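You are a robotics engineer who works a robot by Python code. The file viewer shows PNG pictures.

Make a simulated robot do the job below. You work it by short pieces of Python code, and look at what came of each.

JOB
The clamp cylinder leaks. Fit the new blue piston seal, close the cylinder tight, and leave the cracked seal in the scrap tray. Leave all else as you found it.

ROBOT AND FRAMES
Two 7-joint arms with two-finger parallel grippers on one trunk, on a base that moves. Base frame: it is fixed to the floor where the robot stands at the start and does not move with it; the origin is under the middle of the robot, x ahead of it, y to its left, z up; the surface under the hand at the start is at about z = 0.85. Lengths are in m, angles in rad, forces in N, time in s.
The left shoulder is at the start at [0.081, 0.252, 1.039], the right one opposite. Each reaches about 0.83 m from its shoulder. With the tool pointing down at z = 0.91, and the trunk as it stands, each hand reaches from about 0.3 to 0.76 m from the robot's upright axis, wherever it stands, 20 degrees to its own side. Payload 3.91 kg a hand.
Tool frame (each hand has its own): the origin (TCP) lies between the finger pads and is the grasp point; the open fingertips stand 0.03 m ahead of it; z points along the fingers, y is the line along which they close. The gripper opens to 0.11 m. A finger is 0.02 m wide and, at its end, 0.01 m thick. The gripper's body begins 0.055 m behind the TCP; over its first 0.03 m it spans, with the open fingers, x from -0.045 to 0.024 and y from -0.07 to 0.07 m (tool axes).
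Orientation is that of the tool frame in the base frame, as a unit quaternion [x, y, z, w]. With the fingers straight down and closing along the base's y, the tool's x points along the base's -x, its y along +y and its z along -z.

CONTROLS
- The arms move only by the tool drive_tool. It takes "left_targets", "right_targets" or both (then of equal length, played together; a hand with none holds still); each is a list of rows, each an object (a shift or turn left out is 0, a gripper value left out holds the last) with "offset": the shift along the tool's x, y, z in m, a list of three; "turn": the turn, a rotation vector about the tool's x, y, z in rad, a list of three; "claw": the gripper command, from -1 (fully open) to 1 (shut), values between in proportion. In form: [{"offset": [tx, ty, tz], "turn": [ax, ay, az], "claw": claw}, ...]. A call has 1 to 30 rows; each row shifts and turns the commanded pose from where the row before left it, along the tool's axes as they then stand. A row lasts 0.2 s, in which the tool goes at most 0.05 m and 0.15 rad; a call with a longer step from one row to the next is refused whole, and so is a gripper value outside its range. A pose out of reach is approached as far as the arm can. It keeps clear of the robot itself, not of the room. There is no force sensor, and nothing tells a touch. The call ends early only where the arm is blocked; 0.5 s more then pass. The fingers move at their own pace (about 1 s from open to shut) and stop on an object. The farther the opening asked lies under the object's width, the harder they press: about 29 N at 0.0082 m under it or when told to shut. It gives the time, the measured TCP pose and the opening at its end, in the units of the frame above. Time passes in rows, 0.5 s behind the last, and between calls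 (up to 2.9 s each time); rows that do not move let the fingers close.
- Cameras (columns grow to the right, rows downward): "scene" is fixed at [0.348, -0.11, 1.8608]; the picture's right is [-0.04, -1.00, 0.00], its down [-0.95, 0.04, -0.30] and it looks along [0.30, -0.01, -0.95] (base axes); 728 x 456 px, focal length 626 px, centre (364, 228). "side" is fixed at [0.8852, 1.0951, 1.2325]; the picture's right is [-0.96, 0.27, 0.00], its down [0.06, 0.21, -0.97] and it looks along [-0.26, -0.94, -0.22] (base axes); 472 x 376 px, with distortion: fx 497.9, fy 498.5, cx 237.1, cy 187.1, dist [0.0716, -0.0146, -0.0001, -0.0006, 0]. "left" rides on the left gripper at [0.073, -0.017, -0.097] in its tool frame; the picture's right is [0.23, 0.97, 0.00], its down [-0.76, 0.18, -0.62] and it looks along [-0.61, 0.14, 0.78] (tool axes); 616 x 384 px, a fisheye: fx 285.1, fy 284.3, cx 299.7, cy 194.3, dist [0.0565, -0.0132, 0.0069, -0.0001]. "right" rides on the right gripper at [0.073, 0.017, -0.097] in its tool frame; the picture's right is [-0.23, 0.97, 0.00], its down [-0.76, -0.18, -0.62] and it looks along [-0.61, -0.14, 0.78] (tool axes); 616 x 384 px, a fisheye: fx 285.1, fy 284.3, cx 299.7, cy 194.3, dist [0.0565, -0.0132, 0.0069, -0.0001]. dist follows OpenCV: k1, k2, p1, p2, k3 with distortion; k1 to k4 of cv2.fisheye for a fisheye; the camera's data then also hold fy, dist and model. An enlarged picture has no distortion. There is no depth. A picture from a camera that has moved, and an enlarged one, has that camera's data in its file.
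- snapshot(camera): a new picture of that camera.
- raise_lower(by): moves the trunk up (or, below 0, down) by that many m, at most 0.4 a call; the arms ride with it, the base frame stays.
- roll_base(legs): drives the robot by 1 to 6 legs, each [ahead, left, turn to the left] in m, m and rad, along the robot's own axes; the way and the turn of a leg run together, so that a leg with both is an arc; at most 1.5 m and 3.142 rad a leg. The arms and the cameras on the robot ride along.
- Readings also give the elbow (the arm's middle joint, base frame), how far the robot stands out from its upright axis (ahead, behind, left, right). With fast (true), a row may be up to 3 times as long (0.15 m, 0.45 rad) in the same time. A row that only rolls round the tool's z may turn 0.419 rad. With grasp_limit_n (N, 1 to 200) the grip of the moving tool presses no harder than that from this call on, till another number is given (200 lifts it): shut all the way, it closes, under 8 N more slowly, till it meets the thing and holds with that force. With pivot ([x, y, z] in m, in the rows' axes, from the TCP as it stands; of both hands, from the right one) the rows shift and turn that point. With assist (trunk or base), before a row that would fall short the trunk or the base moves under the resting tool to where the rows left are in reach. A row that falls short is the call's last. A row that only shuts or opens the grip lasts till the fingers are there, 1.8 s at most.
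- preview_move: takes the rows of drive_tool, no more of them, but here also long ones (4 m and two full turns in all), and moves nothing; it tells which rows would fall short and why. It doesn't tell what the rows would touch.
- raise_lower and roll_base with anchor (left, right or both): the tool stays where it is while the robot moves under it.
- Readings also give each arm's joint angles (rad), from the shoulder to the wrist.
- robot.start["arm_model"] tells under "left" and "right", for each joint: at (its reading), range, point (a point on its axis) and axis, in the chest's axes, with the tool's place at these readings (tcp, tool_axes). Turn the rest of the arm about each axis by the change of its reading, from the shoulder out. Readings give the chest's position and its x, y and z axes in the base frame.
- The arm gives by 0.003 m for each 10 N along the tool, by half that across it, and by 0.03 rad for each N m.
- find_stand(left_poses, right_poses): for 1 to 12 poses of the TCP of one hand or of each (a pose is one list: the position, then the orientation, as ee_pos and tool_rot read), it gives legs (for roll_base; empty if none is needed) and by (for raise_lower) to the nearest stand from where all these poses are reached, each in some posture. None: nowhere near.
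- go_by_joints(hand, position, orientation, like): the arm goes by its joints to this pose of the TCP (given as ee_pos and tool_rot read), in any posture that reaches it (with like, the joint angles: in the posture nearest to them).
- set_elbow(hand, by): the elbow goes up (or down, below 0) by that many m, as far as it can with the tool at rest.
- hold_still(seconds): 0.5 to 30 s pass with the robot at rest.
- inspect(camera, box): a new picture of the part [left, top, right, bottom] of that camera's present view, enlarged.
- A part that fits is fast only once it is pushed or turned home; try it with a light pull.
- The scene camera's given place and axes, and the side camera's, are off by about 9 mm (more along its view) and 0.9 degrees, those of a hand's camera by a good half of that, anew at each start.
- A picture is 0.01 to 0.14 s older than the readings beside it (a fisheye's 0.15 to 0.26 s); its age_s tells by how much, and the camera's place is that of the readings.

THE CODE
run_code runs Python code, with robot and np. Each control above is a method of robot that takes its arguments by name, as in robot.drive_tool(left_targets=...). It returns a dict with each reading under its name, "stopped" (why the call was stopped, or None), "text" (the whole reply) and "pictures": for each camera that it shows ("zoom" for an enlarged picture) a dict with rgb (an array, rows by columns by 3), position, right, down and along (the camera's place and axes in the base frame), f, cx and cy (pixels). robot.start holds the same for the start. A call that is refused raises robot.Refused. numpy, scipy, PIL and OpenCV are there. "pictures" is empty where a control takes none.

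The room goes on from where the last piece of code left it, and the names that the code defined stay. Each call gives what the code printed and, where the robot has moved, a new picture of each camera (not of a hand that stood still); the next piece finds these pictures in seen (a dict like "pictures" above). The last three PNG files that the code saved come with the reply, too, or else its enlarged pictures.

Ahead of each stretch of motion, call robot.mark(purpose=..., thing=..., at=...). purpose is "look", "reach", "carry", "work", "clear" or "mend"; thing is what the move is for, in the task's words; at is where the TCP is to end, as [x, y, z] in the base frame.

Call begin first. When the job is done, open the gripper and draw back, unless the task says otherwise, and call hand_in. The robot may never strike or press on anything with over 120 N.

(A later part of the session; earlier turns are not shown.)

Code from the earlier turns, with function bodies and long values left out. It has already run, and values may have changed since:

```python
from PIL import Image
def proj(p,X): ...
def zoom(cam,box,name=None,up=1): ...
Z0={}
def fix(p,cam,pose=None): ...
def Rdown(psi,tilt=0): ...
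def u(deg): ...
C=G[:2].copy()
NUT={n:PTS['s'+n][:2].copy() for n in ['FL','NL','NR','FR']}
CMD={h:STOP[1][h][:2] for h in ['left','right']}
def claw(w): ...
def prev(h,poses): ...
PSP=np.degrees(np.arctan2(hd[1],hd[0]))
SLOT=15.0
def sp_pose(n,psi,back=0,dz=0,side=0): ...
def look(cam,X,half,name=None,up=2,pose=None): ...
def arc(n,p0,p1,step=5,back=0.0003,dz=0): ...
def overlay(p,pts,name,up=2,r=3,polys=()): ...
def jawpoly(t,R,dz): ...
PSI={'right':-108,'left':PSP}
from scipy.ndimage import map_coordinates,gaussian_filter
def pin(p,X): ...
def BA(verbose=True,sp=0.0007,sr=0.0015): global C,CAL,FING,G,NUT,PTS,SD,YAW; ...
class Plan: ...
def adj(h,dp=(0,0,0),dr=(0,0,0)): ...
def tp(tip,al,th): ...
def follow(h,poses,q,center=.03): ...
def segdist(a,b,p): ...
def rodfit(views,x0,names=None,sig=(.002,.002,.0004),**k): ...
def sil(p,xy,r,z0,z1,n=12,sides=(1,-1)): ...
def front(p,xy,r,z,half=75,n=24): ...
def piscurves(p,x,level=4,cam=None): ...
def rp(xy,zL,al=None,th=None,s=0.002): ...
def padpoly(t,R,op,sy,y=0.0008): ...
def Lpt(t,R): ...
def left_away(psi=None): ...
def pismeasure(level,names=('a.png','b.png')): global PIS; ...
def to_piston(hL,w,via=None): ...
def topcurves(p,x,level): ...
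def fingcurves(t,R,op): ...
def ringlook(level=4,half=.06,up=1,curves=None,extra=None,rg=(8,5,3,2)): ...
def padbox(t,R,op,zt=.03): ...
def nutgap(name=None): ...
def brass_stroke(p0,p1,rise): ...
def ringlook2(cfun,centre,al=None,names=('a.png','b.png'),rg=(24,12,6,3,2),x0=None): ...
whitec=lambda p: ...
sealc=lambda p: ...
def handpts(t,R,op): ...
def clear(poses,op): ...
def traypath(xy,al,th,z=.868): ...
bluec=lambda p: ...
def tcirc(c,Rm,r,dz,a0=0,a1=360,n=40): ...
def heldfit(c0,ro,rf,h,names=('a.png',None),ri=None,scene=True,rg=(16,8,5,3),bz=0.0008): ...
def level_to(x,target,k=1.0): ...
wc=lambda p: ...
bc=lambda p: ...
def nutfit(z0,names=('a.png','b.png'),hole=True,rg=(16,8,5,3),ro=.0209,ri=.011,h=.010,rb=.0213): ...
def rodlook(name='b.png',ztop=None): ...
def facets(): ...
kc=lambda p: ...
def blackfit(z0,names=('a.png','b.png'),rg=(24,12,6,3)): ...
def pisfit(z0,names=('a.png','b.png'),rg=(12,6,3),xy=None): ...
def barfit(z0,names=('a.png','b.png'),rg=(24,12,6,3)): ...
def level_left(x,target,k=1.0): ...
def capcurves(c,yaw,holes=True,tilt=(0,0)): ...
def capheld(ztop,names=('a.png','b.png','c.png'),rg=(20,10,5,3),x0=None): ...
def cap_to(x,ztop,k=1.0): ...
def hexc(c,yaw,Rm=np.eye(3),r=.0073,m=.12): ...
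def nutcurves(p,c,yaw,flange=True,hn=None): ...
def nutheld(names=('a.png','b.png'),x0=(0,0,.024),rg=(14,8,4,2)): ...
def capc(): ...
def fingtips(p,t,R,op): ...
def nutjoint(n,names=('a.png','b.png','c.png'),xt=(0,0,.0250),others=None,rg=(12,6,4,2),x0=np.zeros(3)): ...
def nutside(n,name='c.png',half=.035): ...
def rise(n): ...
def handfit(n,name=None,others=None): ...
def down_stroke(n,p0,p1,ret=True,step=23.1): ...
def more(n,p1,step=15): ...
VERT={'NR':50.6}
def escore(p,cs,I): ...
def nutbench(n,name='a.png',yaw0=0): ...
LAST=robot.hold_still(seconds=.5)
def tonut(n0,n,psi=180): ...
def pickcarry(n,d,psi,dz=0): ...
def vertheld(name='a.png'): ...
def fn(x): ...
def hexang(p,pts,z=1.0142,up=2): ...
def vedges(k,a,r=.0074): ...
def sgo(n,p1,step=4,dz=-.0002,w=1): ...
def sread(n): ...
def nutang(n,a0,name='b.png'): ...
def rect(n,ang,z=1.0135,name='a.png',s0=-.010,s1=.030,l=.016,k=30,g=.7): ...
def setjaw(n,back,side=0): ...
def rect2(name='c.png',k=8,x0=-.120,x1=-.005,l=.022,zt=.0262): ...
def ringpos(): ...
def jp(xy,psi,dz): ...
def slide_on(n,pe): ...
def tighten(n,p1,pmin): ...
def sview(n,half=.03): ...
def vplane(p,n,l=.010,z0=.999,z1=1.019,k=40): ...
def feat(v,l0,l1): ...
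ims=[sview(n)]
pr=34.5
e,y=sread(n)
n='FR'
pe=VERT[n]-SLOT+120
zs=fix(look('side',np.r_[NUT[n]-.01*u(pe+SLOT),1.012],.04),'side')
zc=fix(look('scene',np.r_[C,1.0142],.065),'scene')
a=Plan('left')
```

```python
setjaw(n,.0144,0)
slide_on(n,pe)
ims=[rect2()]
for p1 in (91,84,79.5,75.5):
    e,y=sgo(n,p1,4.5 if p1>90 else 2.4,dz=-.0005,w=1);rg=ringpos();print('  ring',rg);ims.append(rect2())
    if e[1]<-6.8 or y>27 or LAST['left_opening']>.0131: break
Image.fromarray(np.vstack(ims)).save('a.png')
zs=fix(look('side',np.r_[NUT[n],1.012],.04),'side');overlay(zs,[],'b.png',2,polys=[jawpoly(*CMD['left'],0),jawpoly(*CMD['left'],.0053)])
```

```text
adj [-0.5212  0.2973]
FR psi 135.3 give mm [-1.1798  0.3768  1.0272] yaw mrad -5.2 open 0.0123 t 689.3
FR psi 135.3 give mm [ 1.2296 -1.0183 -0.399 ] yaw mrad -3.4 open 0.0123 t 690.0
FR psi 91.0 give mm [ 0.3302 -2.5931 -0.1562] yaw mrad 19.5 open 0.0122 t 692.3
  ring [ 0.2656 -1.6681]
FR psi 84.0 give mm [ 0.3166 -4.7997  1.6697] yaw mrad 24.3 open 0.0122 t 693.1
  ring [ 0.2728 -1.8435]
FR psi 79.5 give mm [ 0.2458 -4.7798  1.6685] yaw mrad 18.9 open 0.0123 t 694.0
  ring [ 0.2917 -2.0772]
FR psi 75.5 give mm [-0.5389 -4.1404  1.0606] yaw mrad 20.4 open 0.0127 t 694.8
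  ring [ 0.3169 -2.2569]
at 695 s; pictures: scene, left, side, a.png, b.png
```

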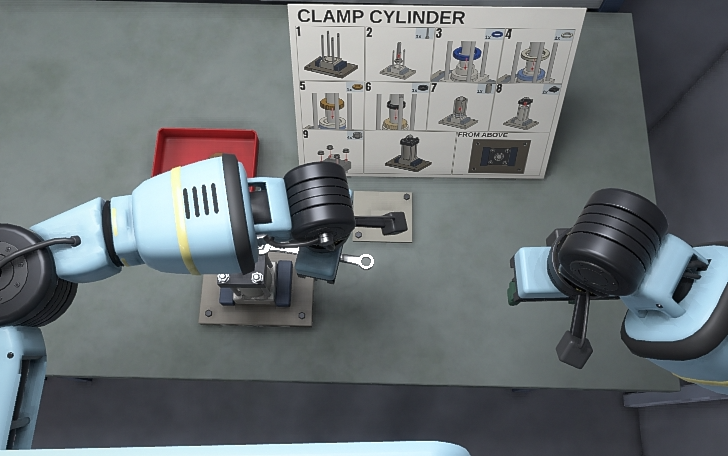

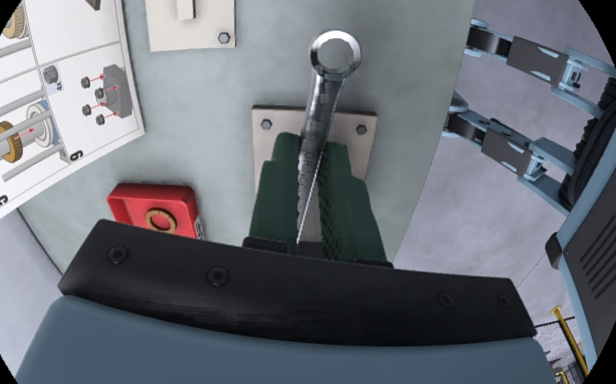

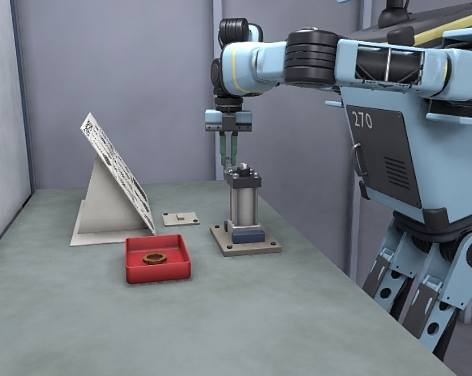

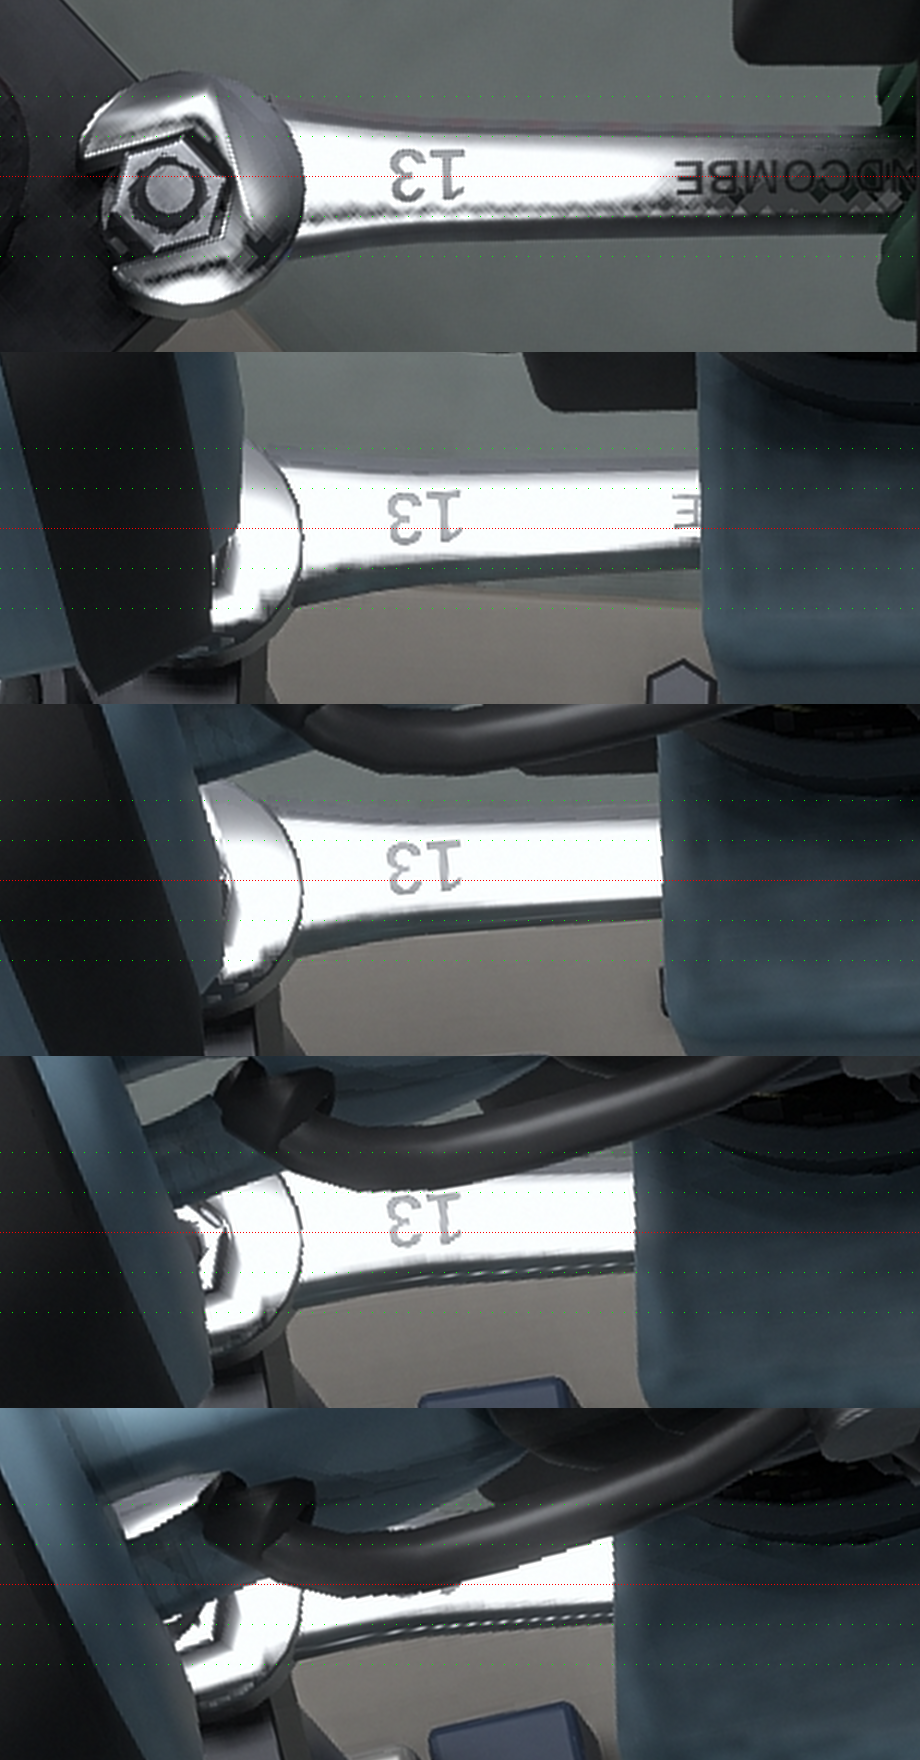

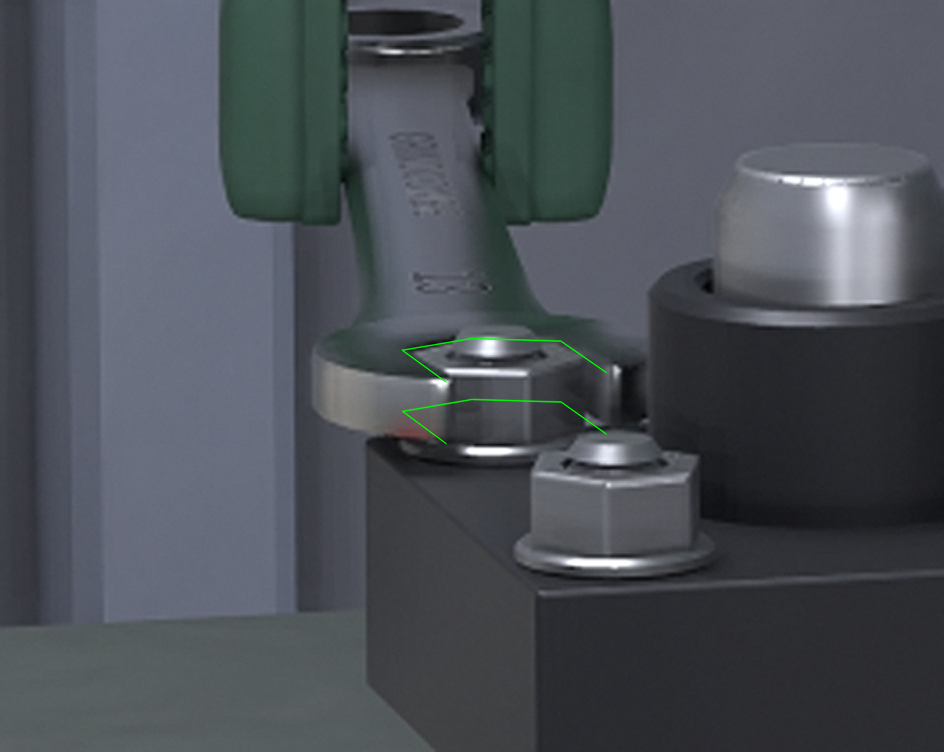

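```python
for p1 in (73,70.5):
    e,y=sgo(n,p1,2.6,dz=-.0005,w=1);rg=ringpos();print('  ring',rg)
    if e[1]<-6.8 or y>27 or LAST['left_opening']>.0131: break
pr=PSI['left']+5.5
robot.mark(purpose='clear',thing='cap nut, with the spanner',at=list(sp_pose(n,pr,.022)[0]))
a=Plan('left');a.add(arc(n,PSI['left'],pr,2.8,back=.0003,dz=-.0005)).wait().to(*sp_pose(n,pr,.010,0),n=2).to(*sp_pose(n,pr,.021,0),n=1);a.psi=pr;a.go(quiet=True);e,y=sread(n)
assert abs(e[0])<3.5
n='NL';pe=VERT[n]-SLOT
a=Plan('left');a.to(*jp([.602,-.002],pr,.016),n=1).to(*jp([.545,.005],45,.017)).to(*jp([.530,.045],22,.016)).to(*sp_pose(n,pe,.026,.012),n=2).to(*sp_pose(n,pe,.025,0),n=1).to(*sp_pose(n,pe,.019,-.0005),n=2).wait(2);a.psi=pe
prev('left',a.P+[sp_pose(n,pe)]+arc(n,pe,-54,6))
```

```text
FR psi 73.0 give mm [-0.3091 -5.8054  1.5675] yaw mrad 20.3 open 0.0127 t 695.4
  ring [ 0.3593 -2.3205]
FR psi 70.5 give mm [ 0.7313 -4.8992  0.3337] yaw mrad 26.1 open 0.0127 t 695.8
  ring [ 0.3385 -2.4101]
FR psi 76.0 give mm [-0.0935 -0.3588  1.0493] yaw mrad 0.3 open 0.0123 t 697.6
left preview: every row is in reach
at 698 s; pictures: scene, left, side, 1292_zoom.png, 1294_zoom.png
```

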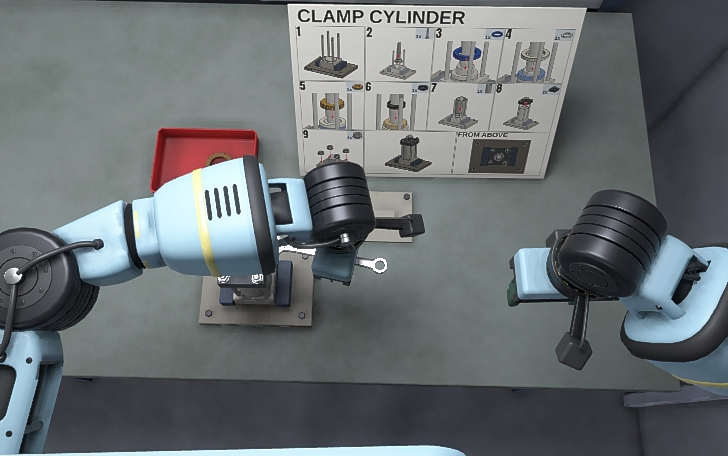

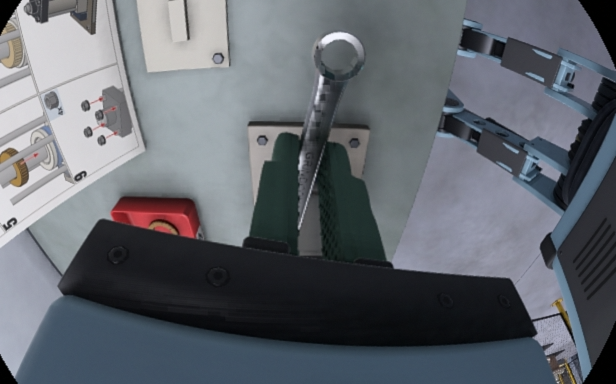

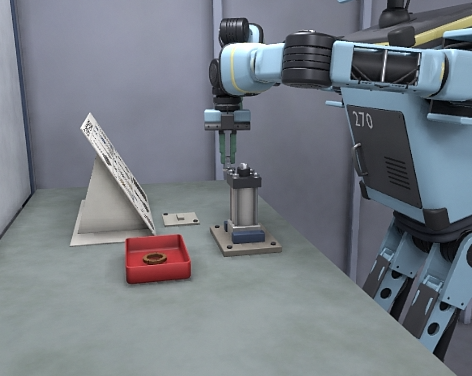

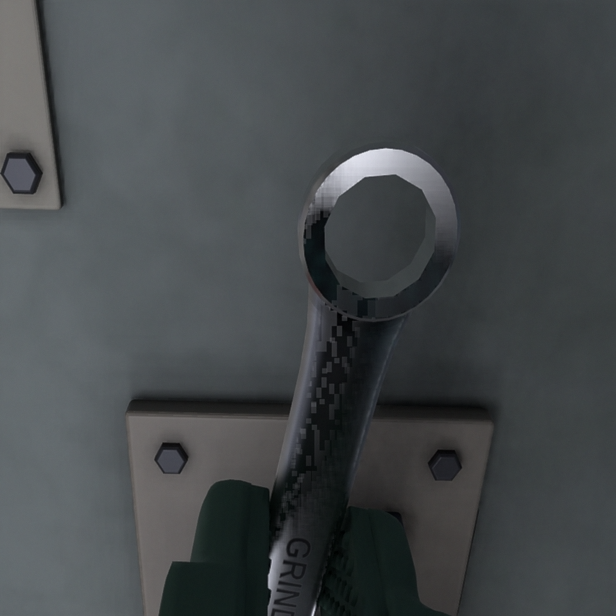

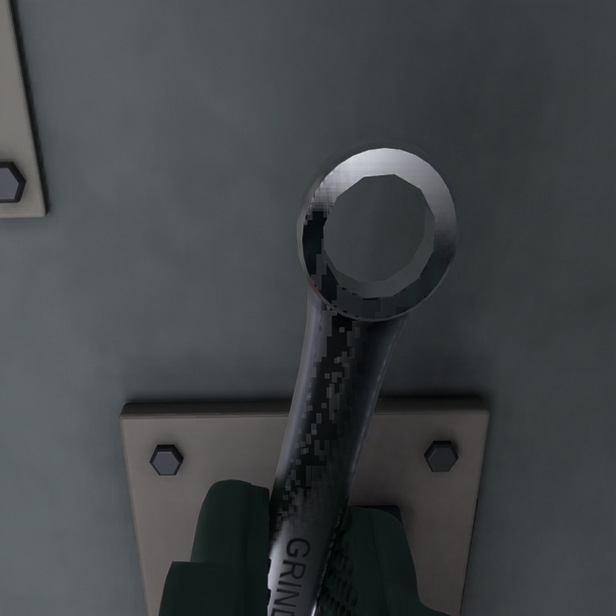

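```python
robot.mark(purpose='carry',thing='spanner',at=list(sp_pose(n,pe,.019)[0]))
a.go(quiet=True);sread(n);print('ring',ringpos(),LAST['left_joint angles'])
im,S_,L_=rect(n,pe+SLOT,name='a.png')
zs=fix(look('side',np.r_[NUT[n]-.01*u(pe+SLOT),1.012],.035),'side');overlay(zs,[],'b.png',2,polys=[jawpoly(*CMD['left'],0),jawpoly(*CMD['left'],.0053)]+hexc(np.r_[NUT[n],1.0142],np.radians(VERT[n]),r=.0074))
zr=fix(look('right',np.r_[NUT[n]-.01*u(pe+SLOT),1.012],.045),'right');overlay(zr,[PTS['s'+k] for k in NUT],'c.png',2,polys=[jawpoly(*CMD['left'],.0053)]+hexc(np.r_[NUT[n],1.0142],np.radians(VERT[n]),r=.0074))
```

```text
NL psi 11.6 give mm [-0.1443  0.4591  0.734 ] yaw mrad 1.7 open 0.0123 t 701.0
ring [ 0.3728 -0.7295] [1.984, 0.375, -1.628, 2.187, -1.492, 1.503, -1.129]
at 701 s; pictures: scene, left, side, a.png, b.png, c.png
```

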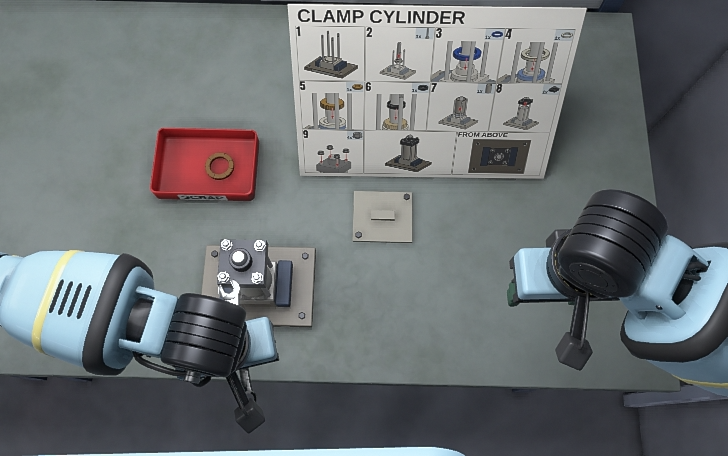

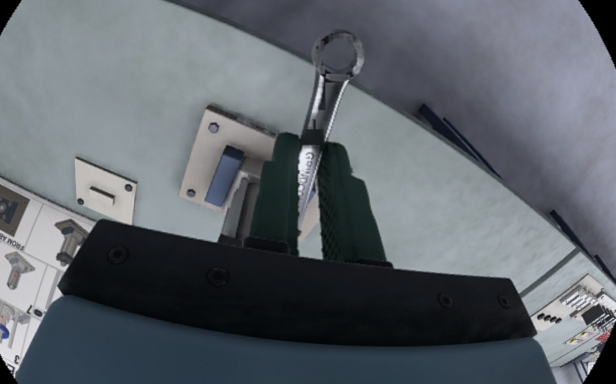

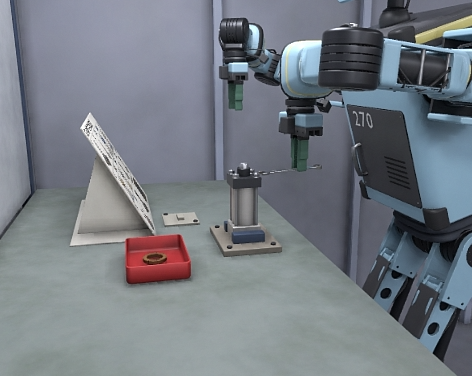

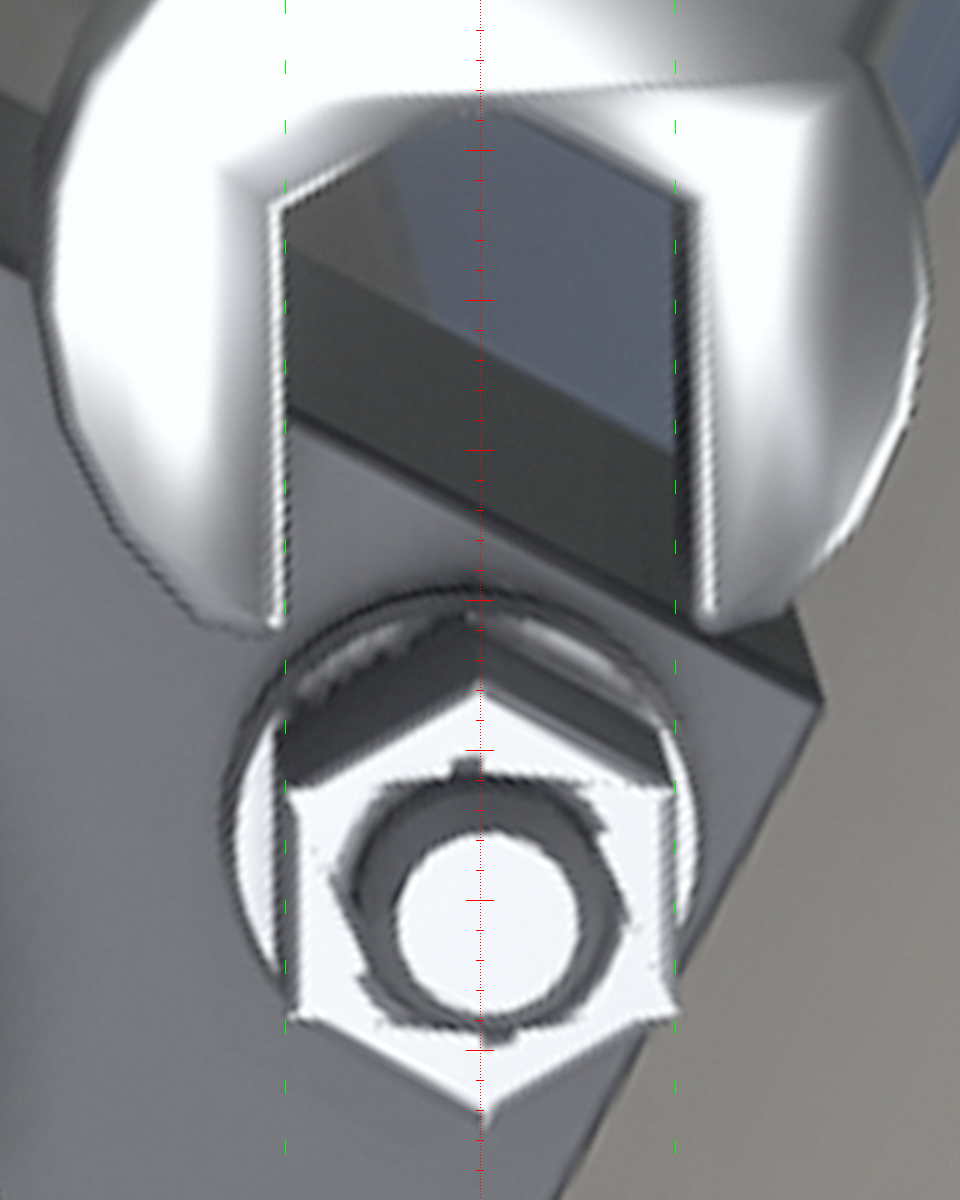

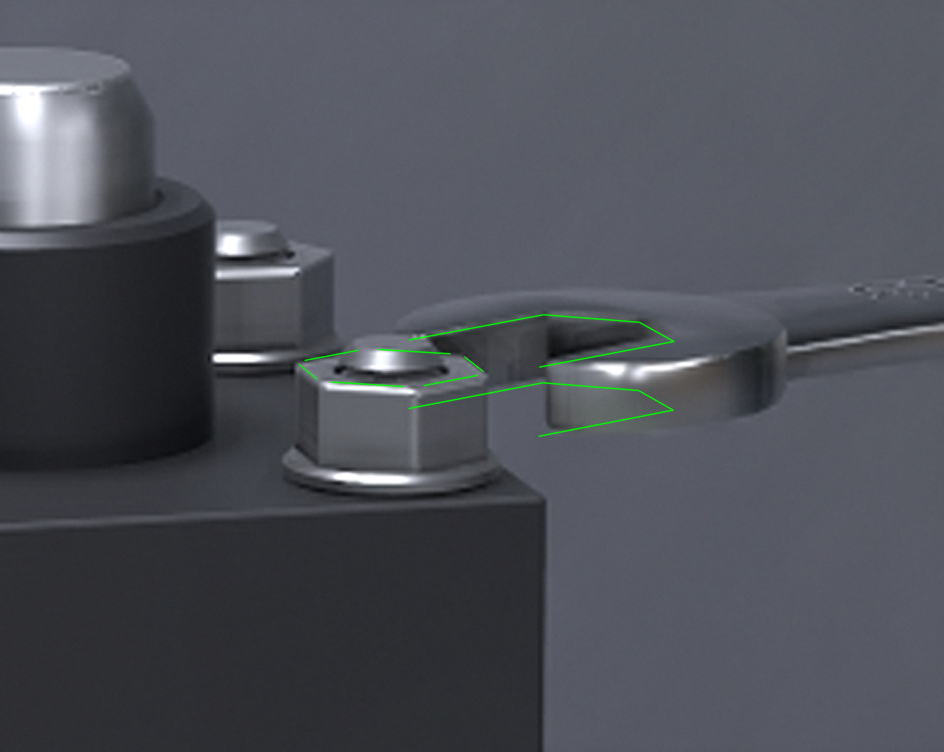

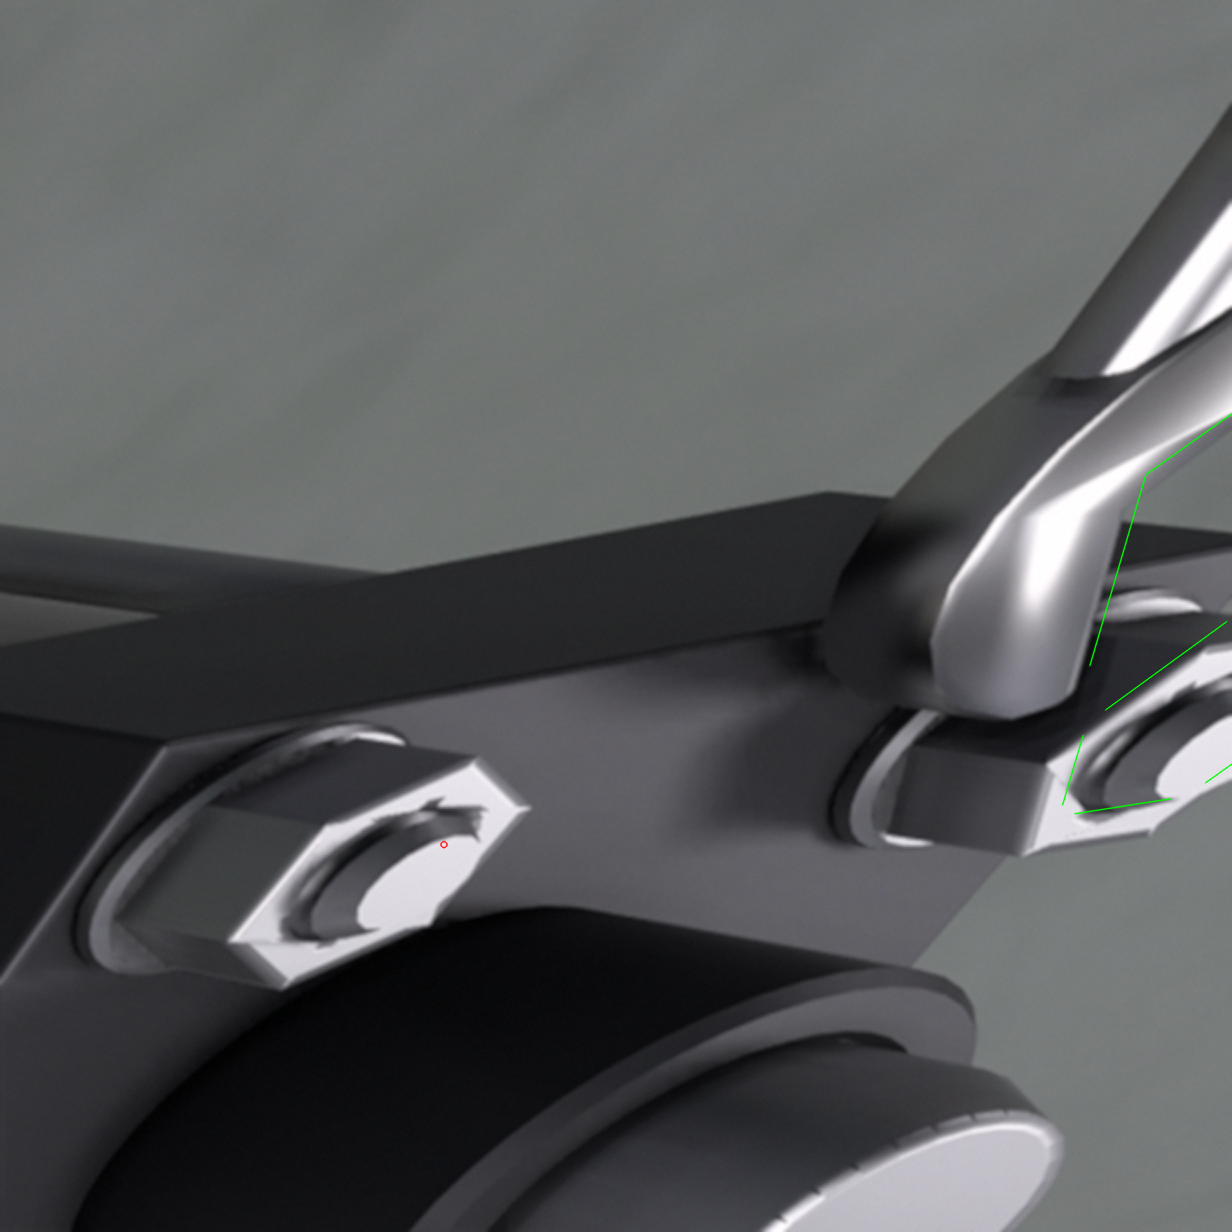

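```python
setjaw(n,.0195,.00035)
robot.mark(purpose='work',thing='cap nut, with the spanner',at=list(sp_pose(n,pe)[0]))
a=Plan('left');a.to(*sp_pose(n,pe,.015,-.0005),n=2).to(*sp_pose(n,pe,.010,-.0005),n=3);a.go(quiet=True);e,y=sread(n)
im,S_,L_=rect(n,pe+SLOT,name='a.png')
assert e[0]<2.5,'caught'
a=Plan('left');a.to(*sp_pose(n,pe,.0003,-.0005),n=3);a.go(quiet=True);e,y=sread(n)
assert e[0]<3.2,'caught'
ims=[rect2()]
for p1 in (-33,-42,-47,-52):
    e,y=sgo(n,p1,4.5 if p1>-35 else 2.6,dz=-.0005,w=1);rg=ringpos();print('  ring',rg);ims.append(rect2())
    if e[1]<-6.8 or y>29 or LAST['left_opening']>.0131: break
Image.fromarray(np.vstack(ims)).save('b.png')
im,S_,L_=rect(n,PSI['left']+SLOT,name='c.png',s0=-.014,s1=.02)
```

```text
adj [-0.6038  0.0891]
NL psi 11.6 give mm [0.0142 0.0273 0.8122] yaw mrad 2.1 open 0.0123 t 702.5
NL psi 11.6 give mm [ 1.0606 -0.5957  0.2105] yaw mrad 5.2 open 0.0123 t 703.6
NL psi -33.0 give mm [-0.042  -2.8028  0.8475] yaw mrad 13.3 open 0.0124 t 706.2
  ring [ 0.28   -1.9828]
NL psi -42.0 give mm [-0.1044 -3.3569  1.0074] yaw mrad 13.7 open 0.0125 t 707.3
  ring [ 0.403  -2.3901]
NL psi -47.0 give mm [-0.17   -3.8539  0.4326] yaw mrad 17.0 open 0.0125 t 708.1
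  ring [ 0.4528 -2.5994]
NL psi -52.0 give mm [ 0.5959 -3.9502  0.5408] yaw mrad 18.6 open 0.0125 t 708.7
  ring [ 0.5128 -2.9022]
at 709 s; pictures: scene, left, side, a.png, b.png, c.png
```

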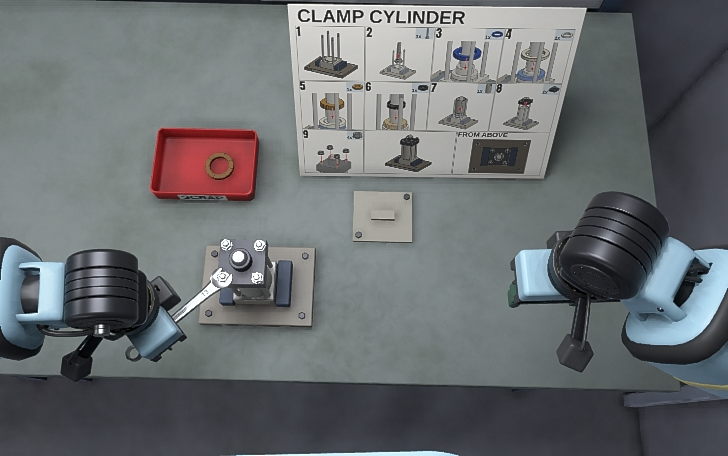

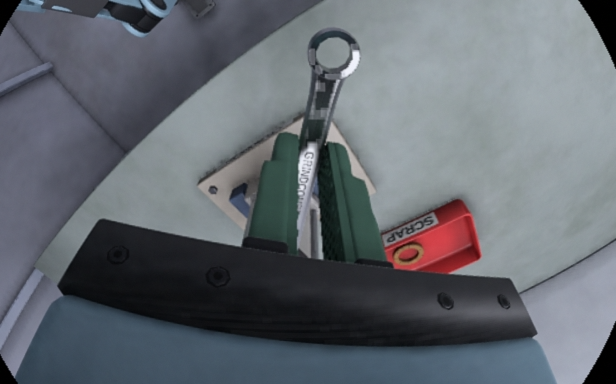

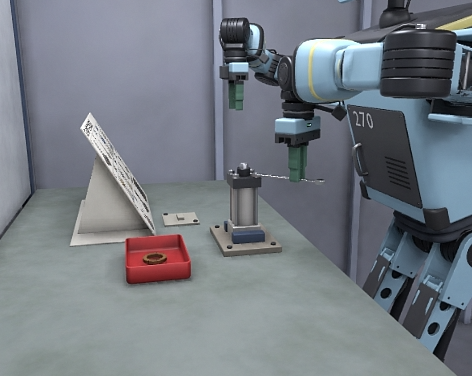

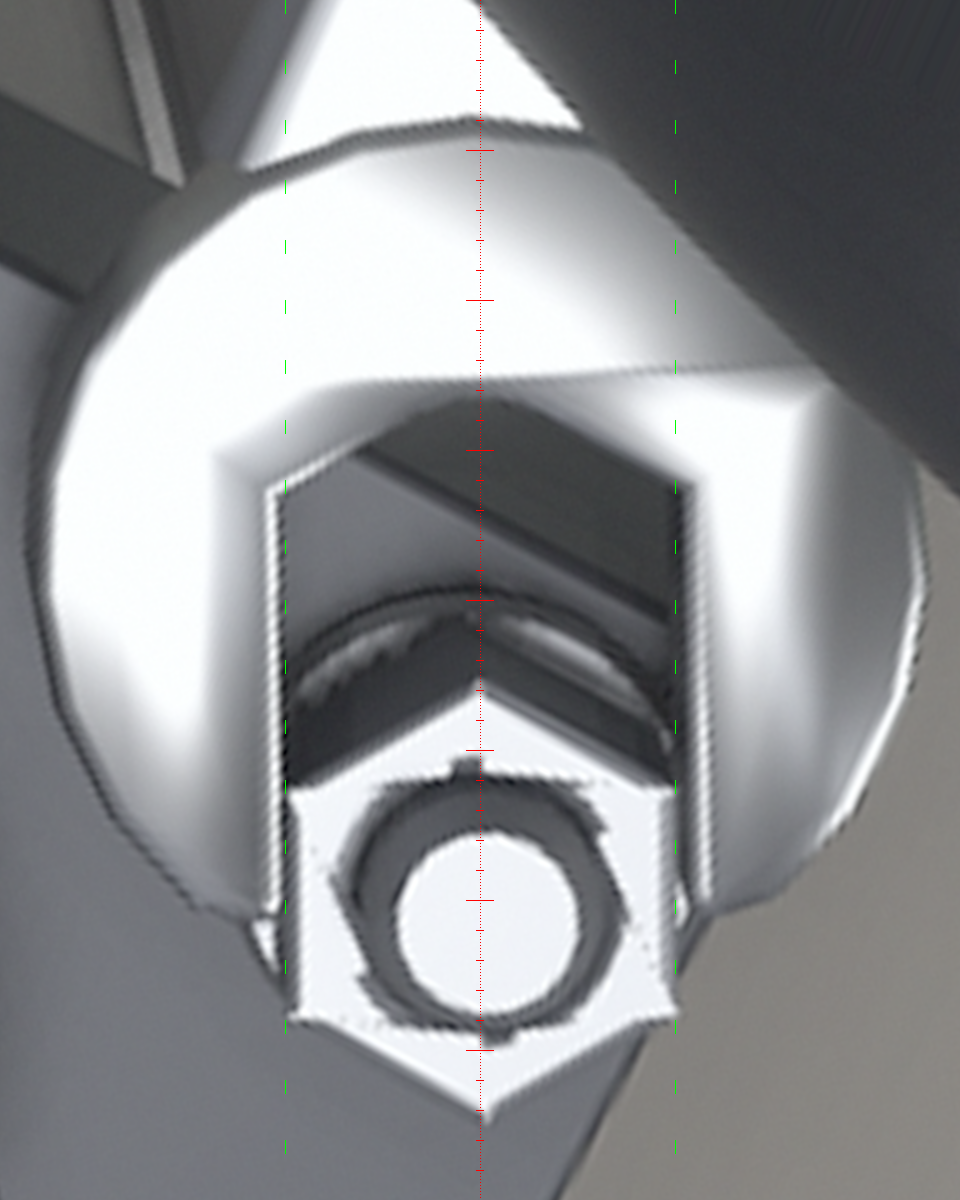

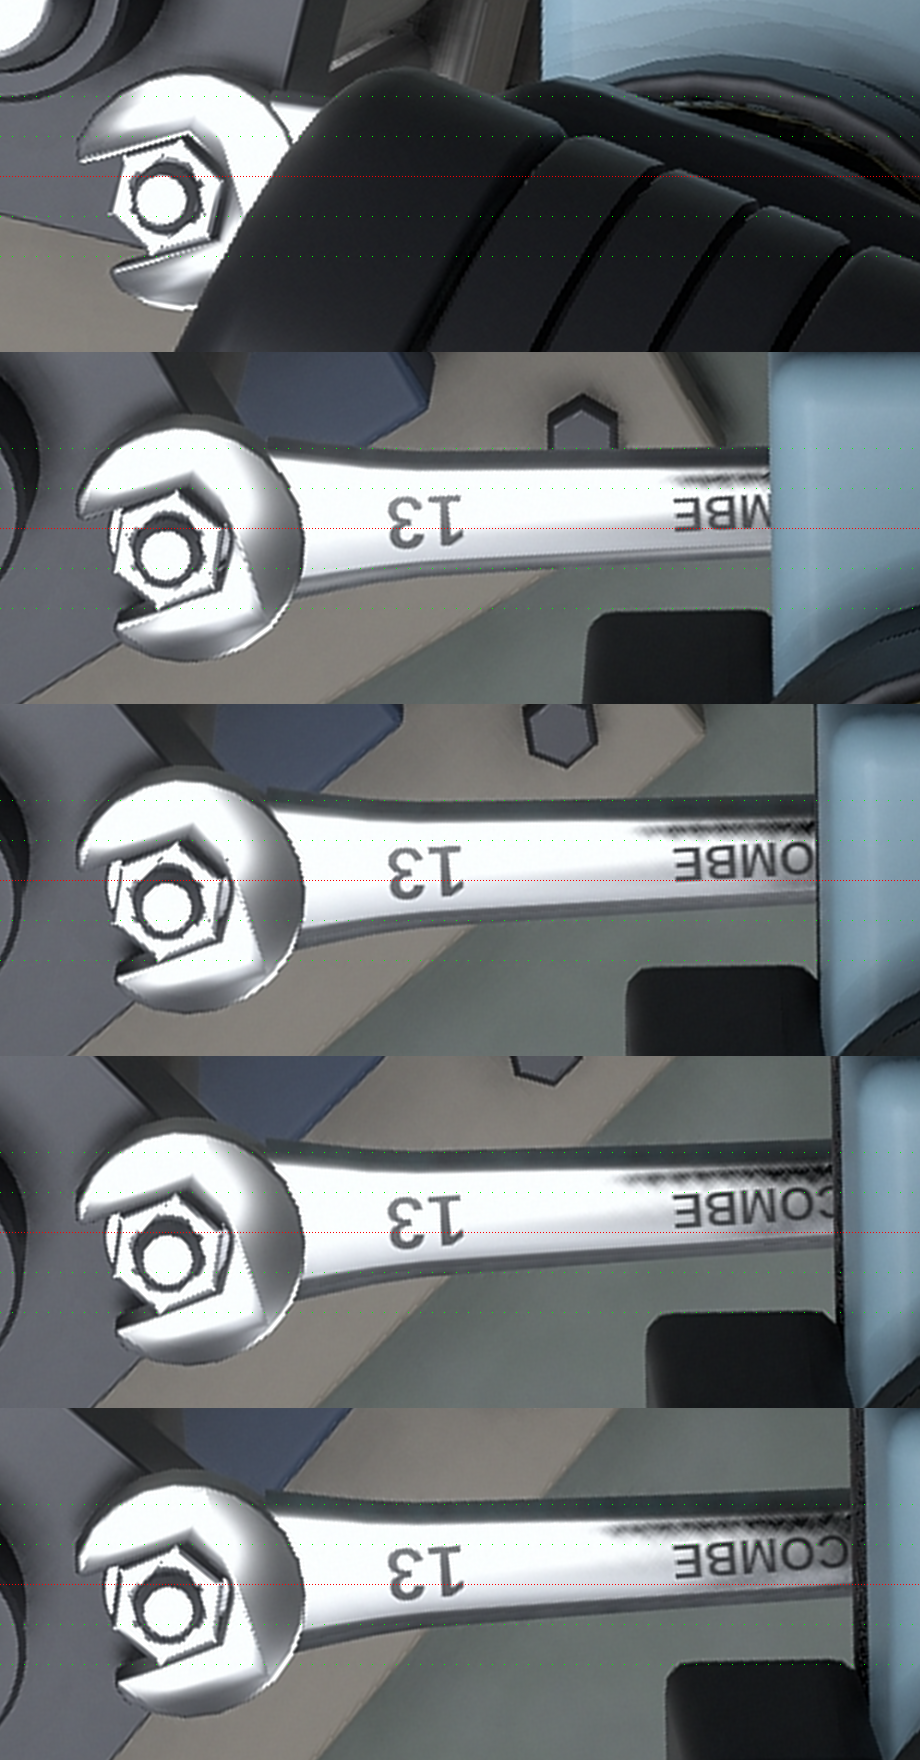

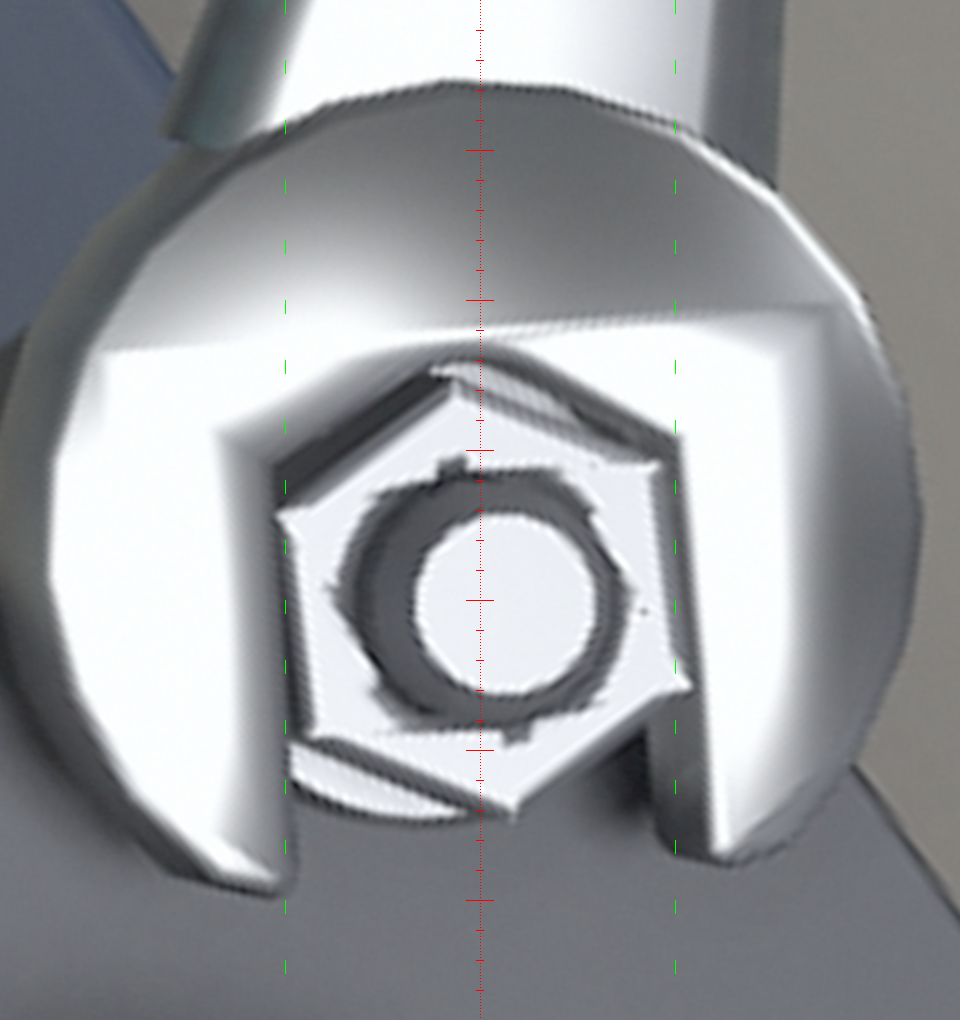

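```python
e,y=sgo(n,-55,3,dz=-.0005,w=1)
pr=PSI['left']+6.5
robot.mark(purpose='clear',thing='cap nut, with the spanner',at=list(sp_pose(n,pr,.024)[0]))
a=Plan('left');a.add(arc(n,PSI['left'],pr,3.3,back=.0003,dz=-.0005)).wait().to(*sp_pose(n,pr,.010,0),n=2).to(*sp_pose(n,pr,.026,0),n=1);a.psi=pr;a.go(quiet=True);e,y=sread(n)
assert abs(e[0])<3.5
SPH=np.r_[np.array([.677,.3303])+.0032*u(PSP),.8806]
robot.mark(purpose='carry',thing='spanner',at=list(SPH))
a=Plan('left');a.yaw_to([.51,.25,1.04],-30).yaw_to([.62,.325,.97],0).yaw_to(SPH+[0,0,.03],PSP).to(SPH+[0,0,.008],Rdown(PSP),n=2).wait(2);a.go()
z0=Z0['si_sp'];print([k for k in Z0])
t,R=CMD['left']
zs=fix(look('side',SPH+[.02,0,-.02],.11),'side');z0f=fix(z0,'side')
def warp_to(src,dst):
    H,W=dst['rgb'].shape[:2];yy,xx=np.mgrid[:H,:W]+.5
    D=(xx[...,None]-dst['cx'])/dst['f']*dst['right']+(yy[...,None]-dst['cy'])/dst['f']*dst['down']+dst['along']
    U=pin(src,np.array(src['position'])+D.reshape(-1,3))
    return np.stack([map_coordinates(src['rgb'][...,c].astype(float),[U[:,1]-.5,U[:,0]-.5],order=1) for c in range(3)],-1).reshape(H,W,3)
w=warp_to(z0f,zs);Image.fromarray(((w+zs['rgb'])/2).astype(np.uint8)).resize((1416,1128),Image.BICUBIC).save('a.png')
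```

```text
NL psi -55.0 give mm [-0.4612 -4.0973  0.3878] yaw mrad 15.8 open 0.0126 t 709.3
NL psi -48.5 give mm [0.0597 0.0536 1.3185] yaw mrad 3.9 open 0.0124 t 711.0
left t=713.8 cmd=[0.6802 0.3305 0.8886] err_mm=[-0.5052 -0.1928 -1.9151] rot_mrad=[1.6 3.8 2.3] open=0.0124 q=[ 1.702  0.801 -1.717  1.372 -1.637  1.286 -2.477] stopped=None
['sc_top', 'si_top', 'r_top', 'l_cyl', 'r_jig', 'si_jig', 'sc_jig', 'si_rf', 'si_lf', 'r_f', 'l_f', 'r_seal', 'l_f1', 'l_f2', 'r_f1', 'r_f2', 'si_seal', 'sc_seal', 'si_sp', 'sc_sp1', 'sc_sp2']
at 714 s; pictures: scene, left, side, a.png
```

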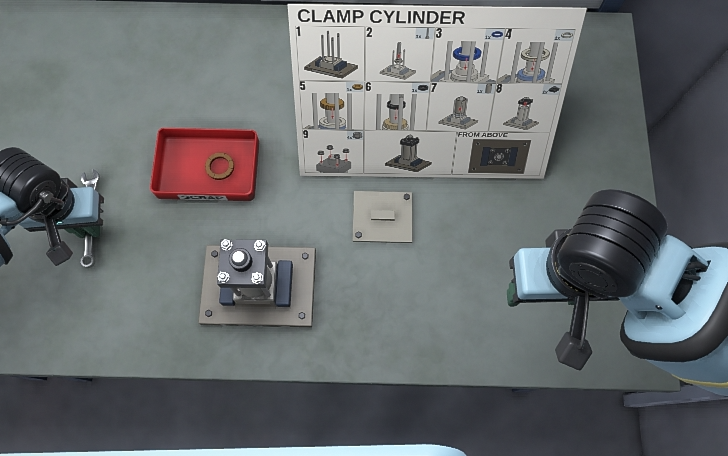

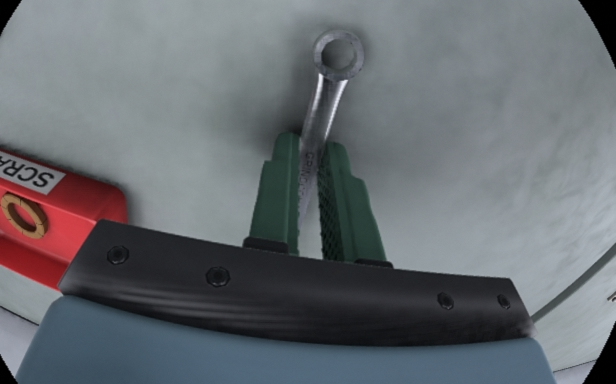

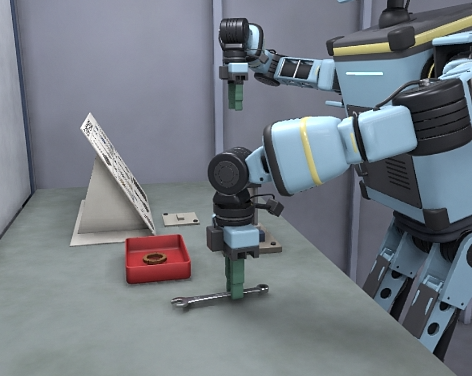

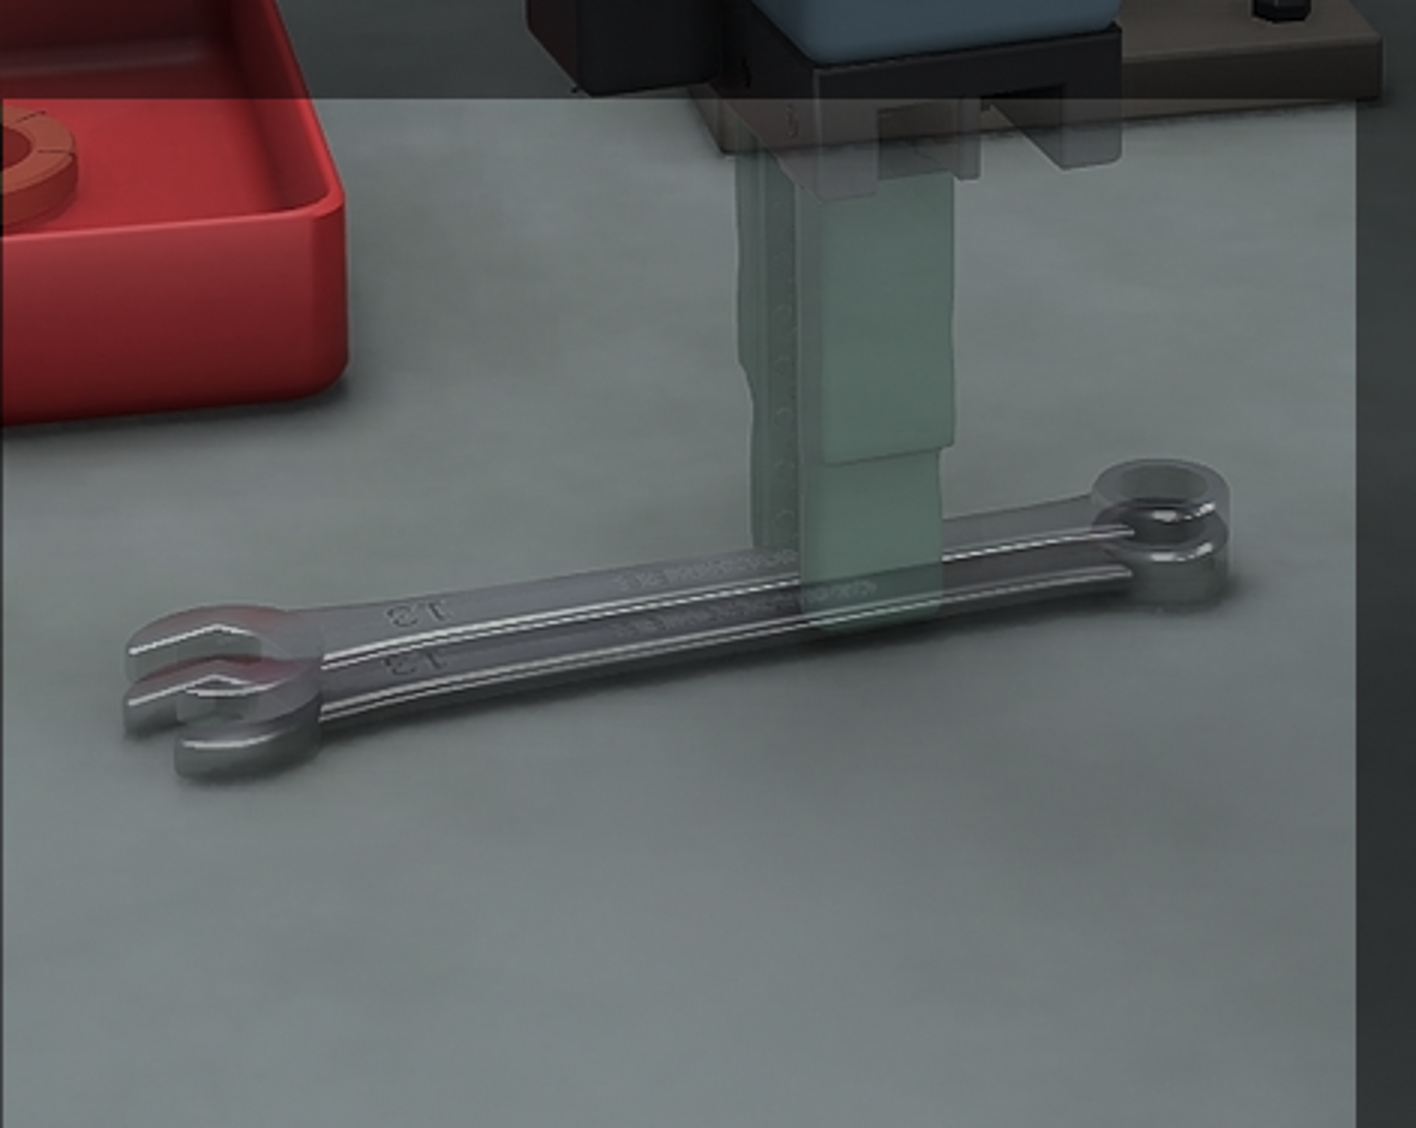

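```python
a=Plan('left');a.up(-.0068,n=2).wait(1).grip(claw(.032));a.go()
robot.mark(purpose='clear',thing='spanner',at=[.50,.35,1.13])
a=Plan('left');a.up(.05,n=2).yaw_to([.50,.35,1.13],0,c=claw(.06)).wait(1);a.go()
def cmp(k,cam,name):
    z0f=fix(Z0[k],cam);X=np.array(z0f['position'])+np.array(z0f['along'])
    p=fix(robot.snapshot(camera=cam)['pictures'][cam],cam);uv=proj(p,X)[0];H,W=z0f['rgb'].shape[:2];s=p['f']/z0f['f']
    z=fix(zoom(cam,[max(0,uv[0]-W*s/2),max(0,uv[1]-H*s/2),uv[0]+W*s/2,uv[1]+H*s/2]),cam)
    return np.hstack([z0f['rgb'],warp_to(z,z0f).astype(np.uint8)])
Image.fromarray(np.vstack([cmp(k,'side',None) for k in('si_top','si_jig','si_sp')])).save('a.png')
Image.fromarray(np.vstack([cmp(k,'scene',None) for k in('sc_top','sc_jig')])).save('b.png')
z=zoom('scene',[130,110,430,340],'c.png')
```

```text
left t=714.9 cmd=[0.6802 0.3305 0.8818] err_mm=[-0.3406 -0.2966 -1.2572] rot_mrad=[1.7 6.  2.5] open=0.0321 q=[ 1.689  0.794 -1.717  1.361 -1.641  1.278 -2.478] stopped=None
left t=717.4 cmd=[0.5  0.35 1.13] err_mm=[-1.6688 -2.986  -0.3758] rot_mrad=[6.  4.  3.8] open=0.0602 q=[ 2.147  1.283 -1.531  2.149 -1.337  1.787 -2.243] stopped=None
at 717 s; pictures: scene, left, side, a.png, b.png, c.png
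```

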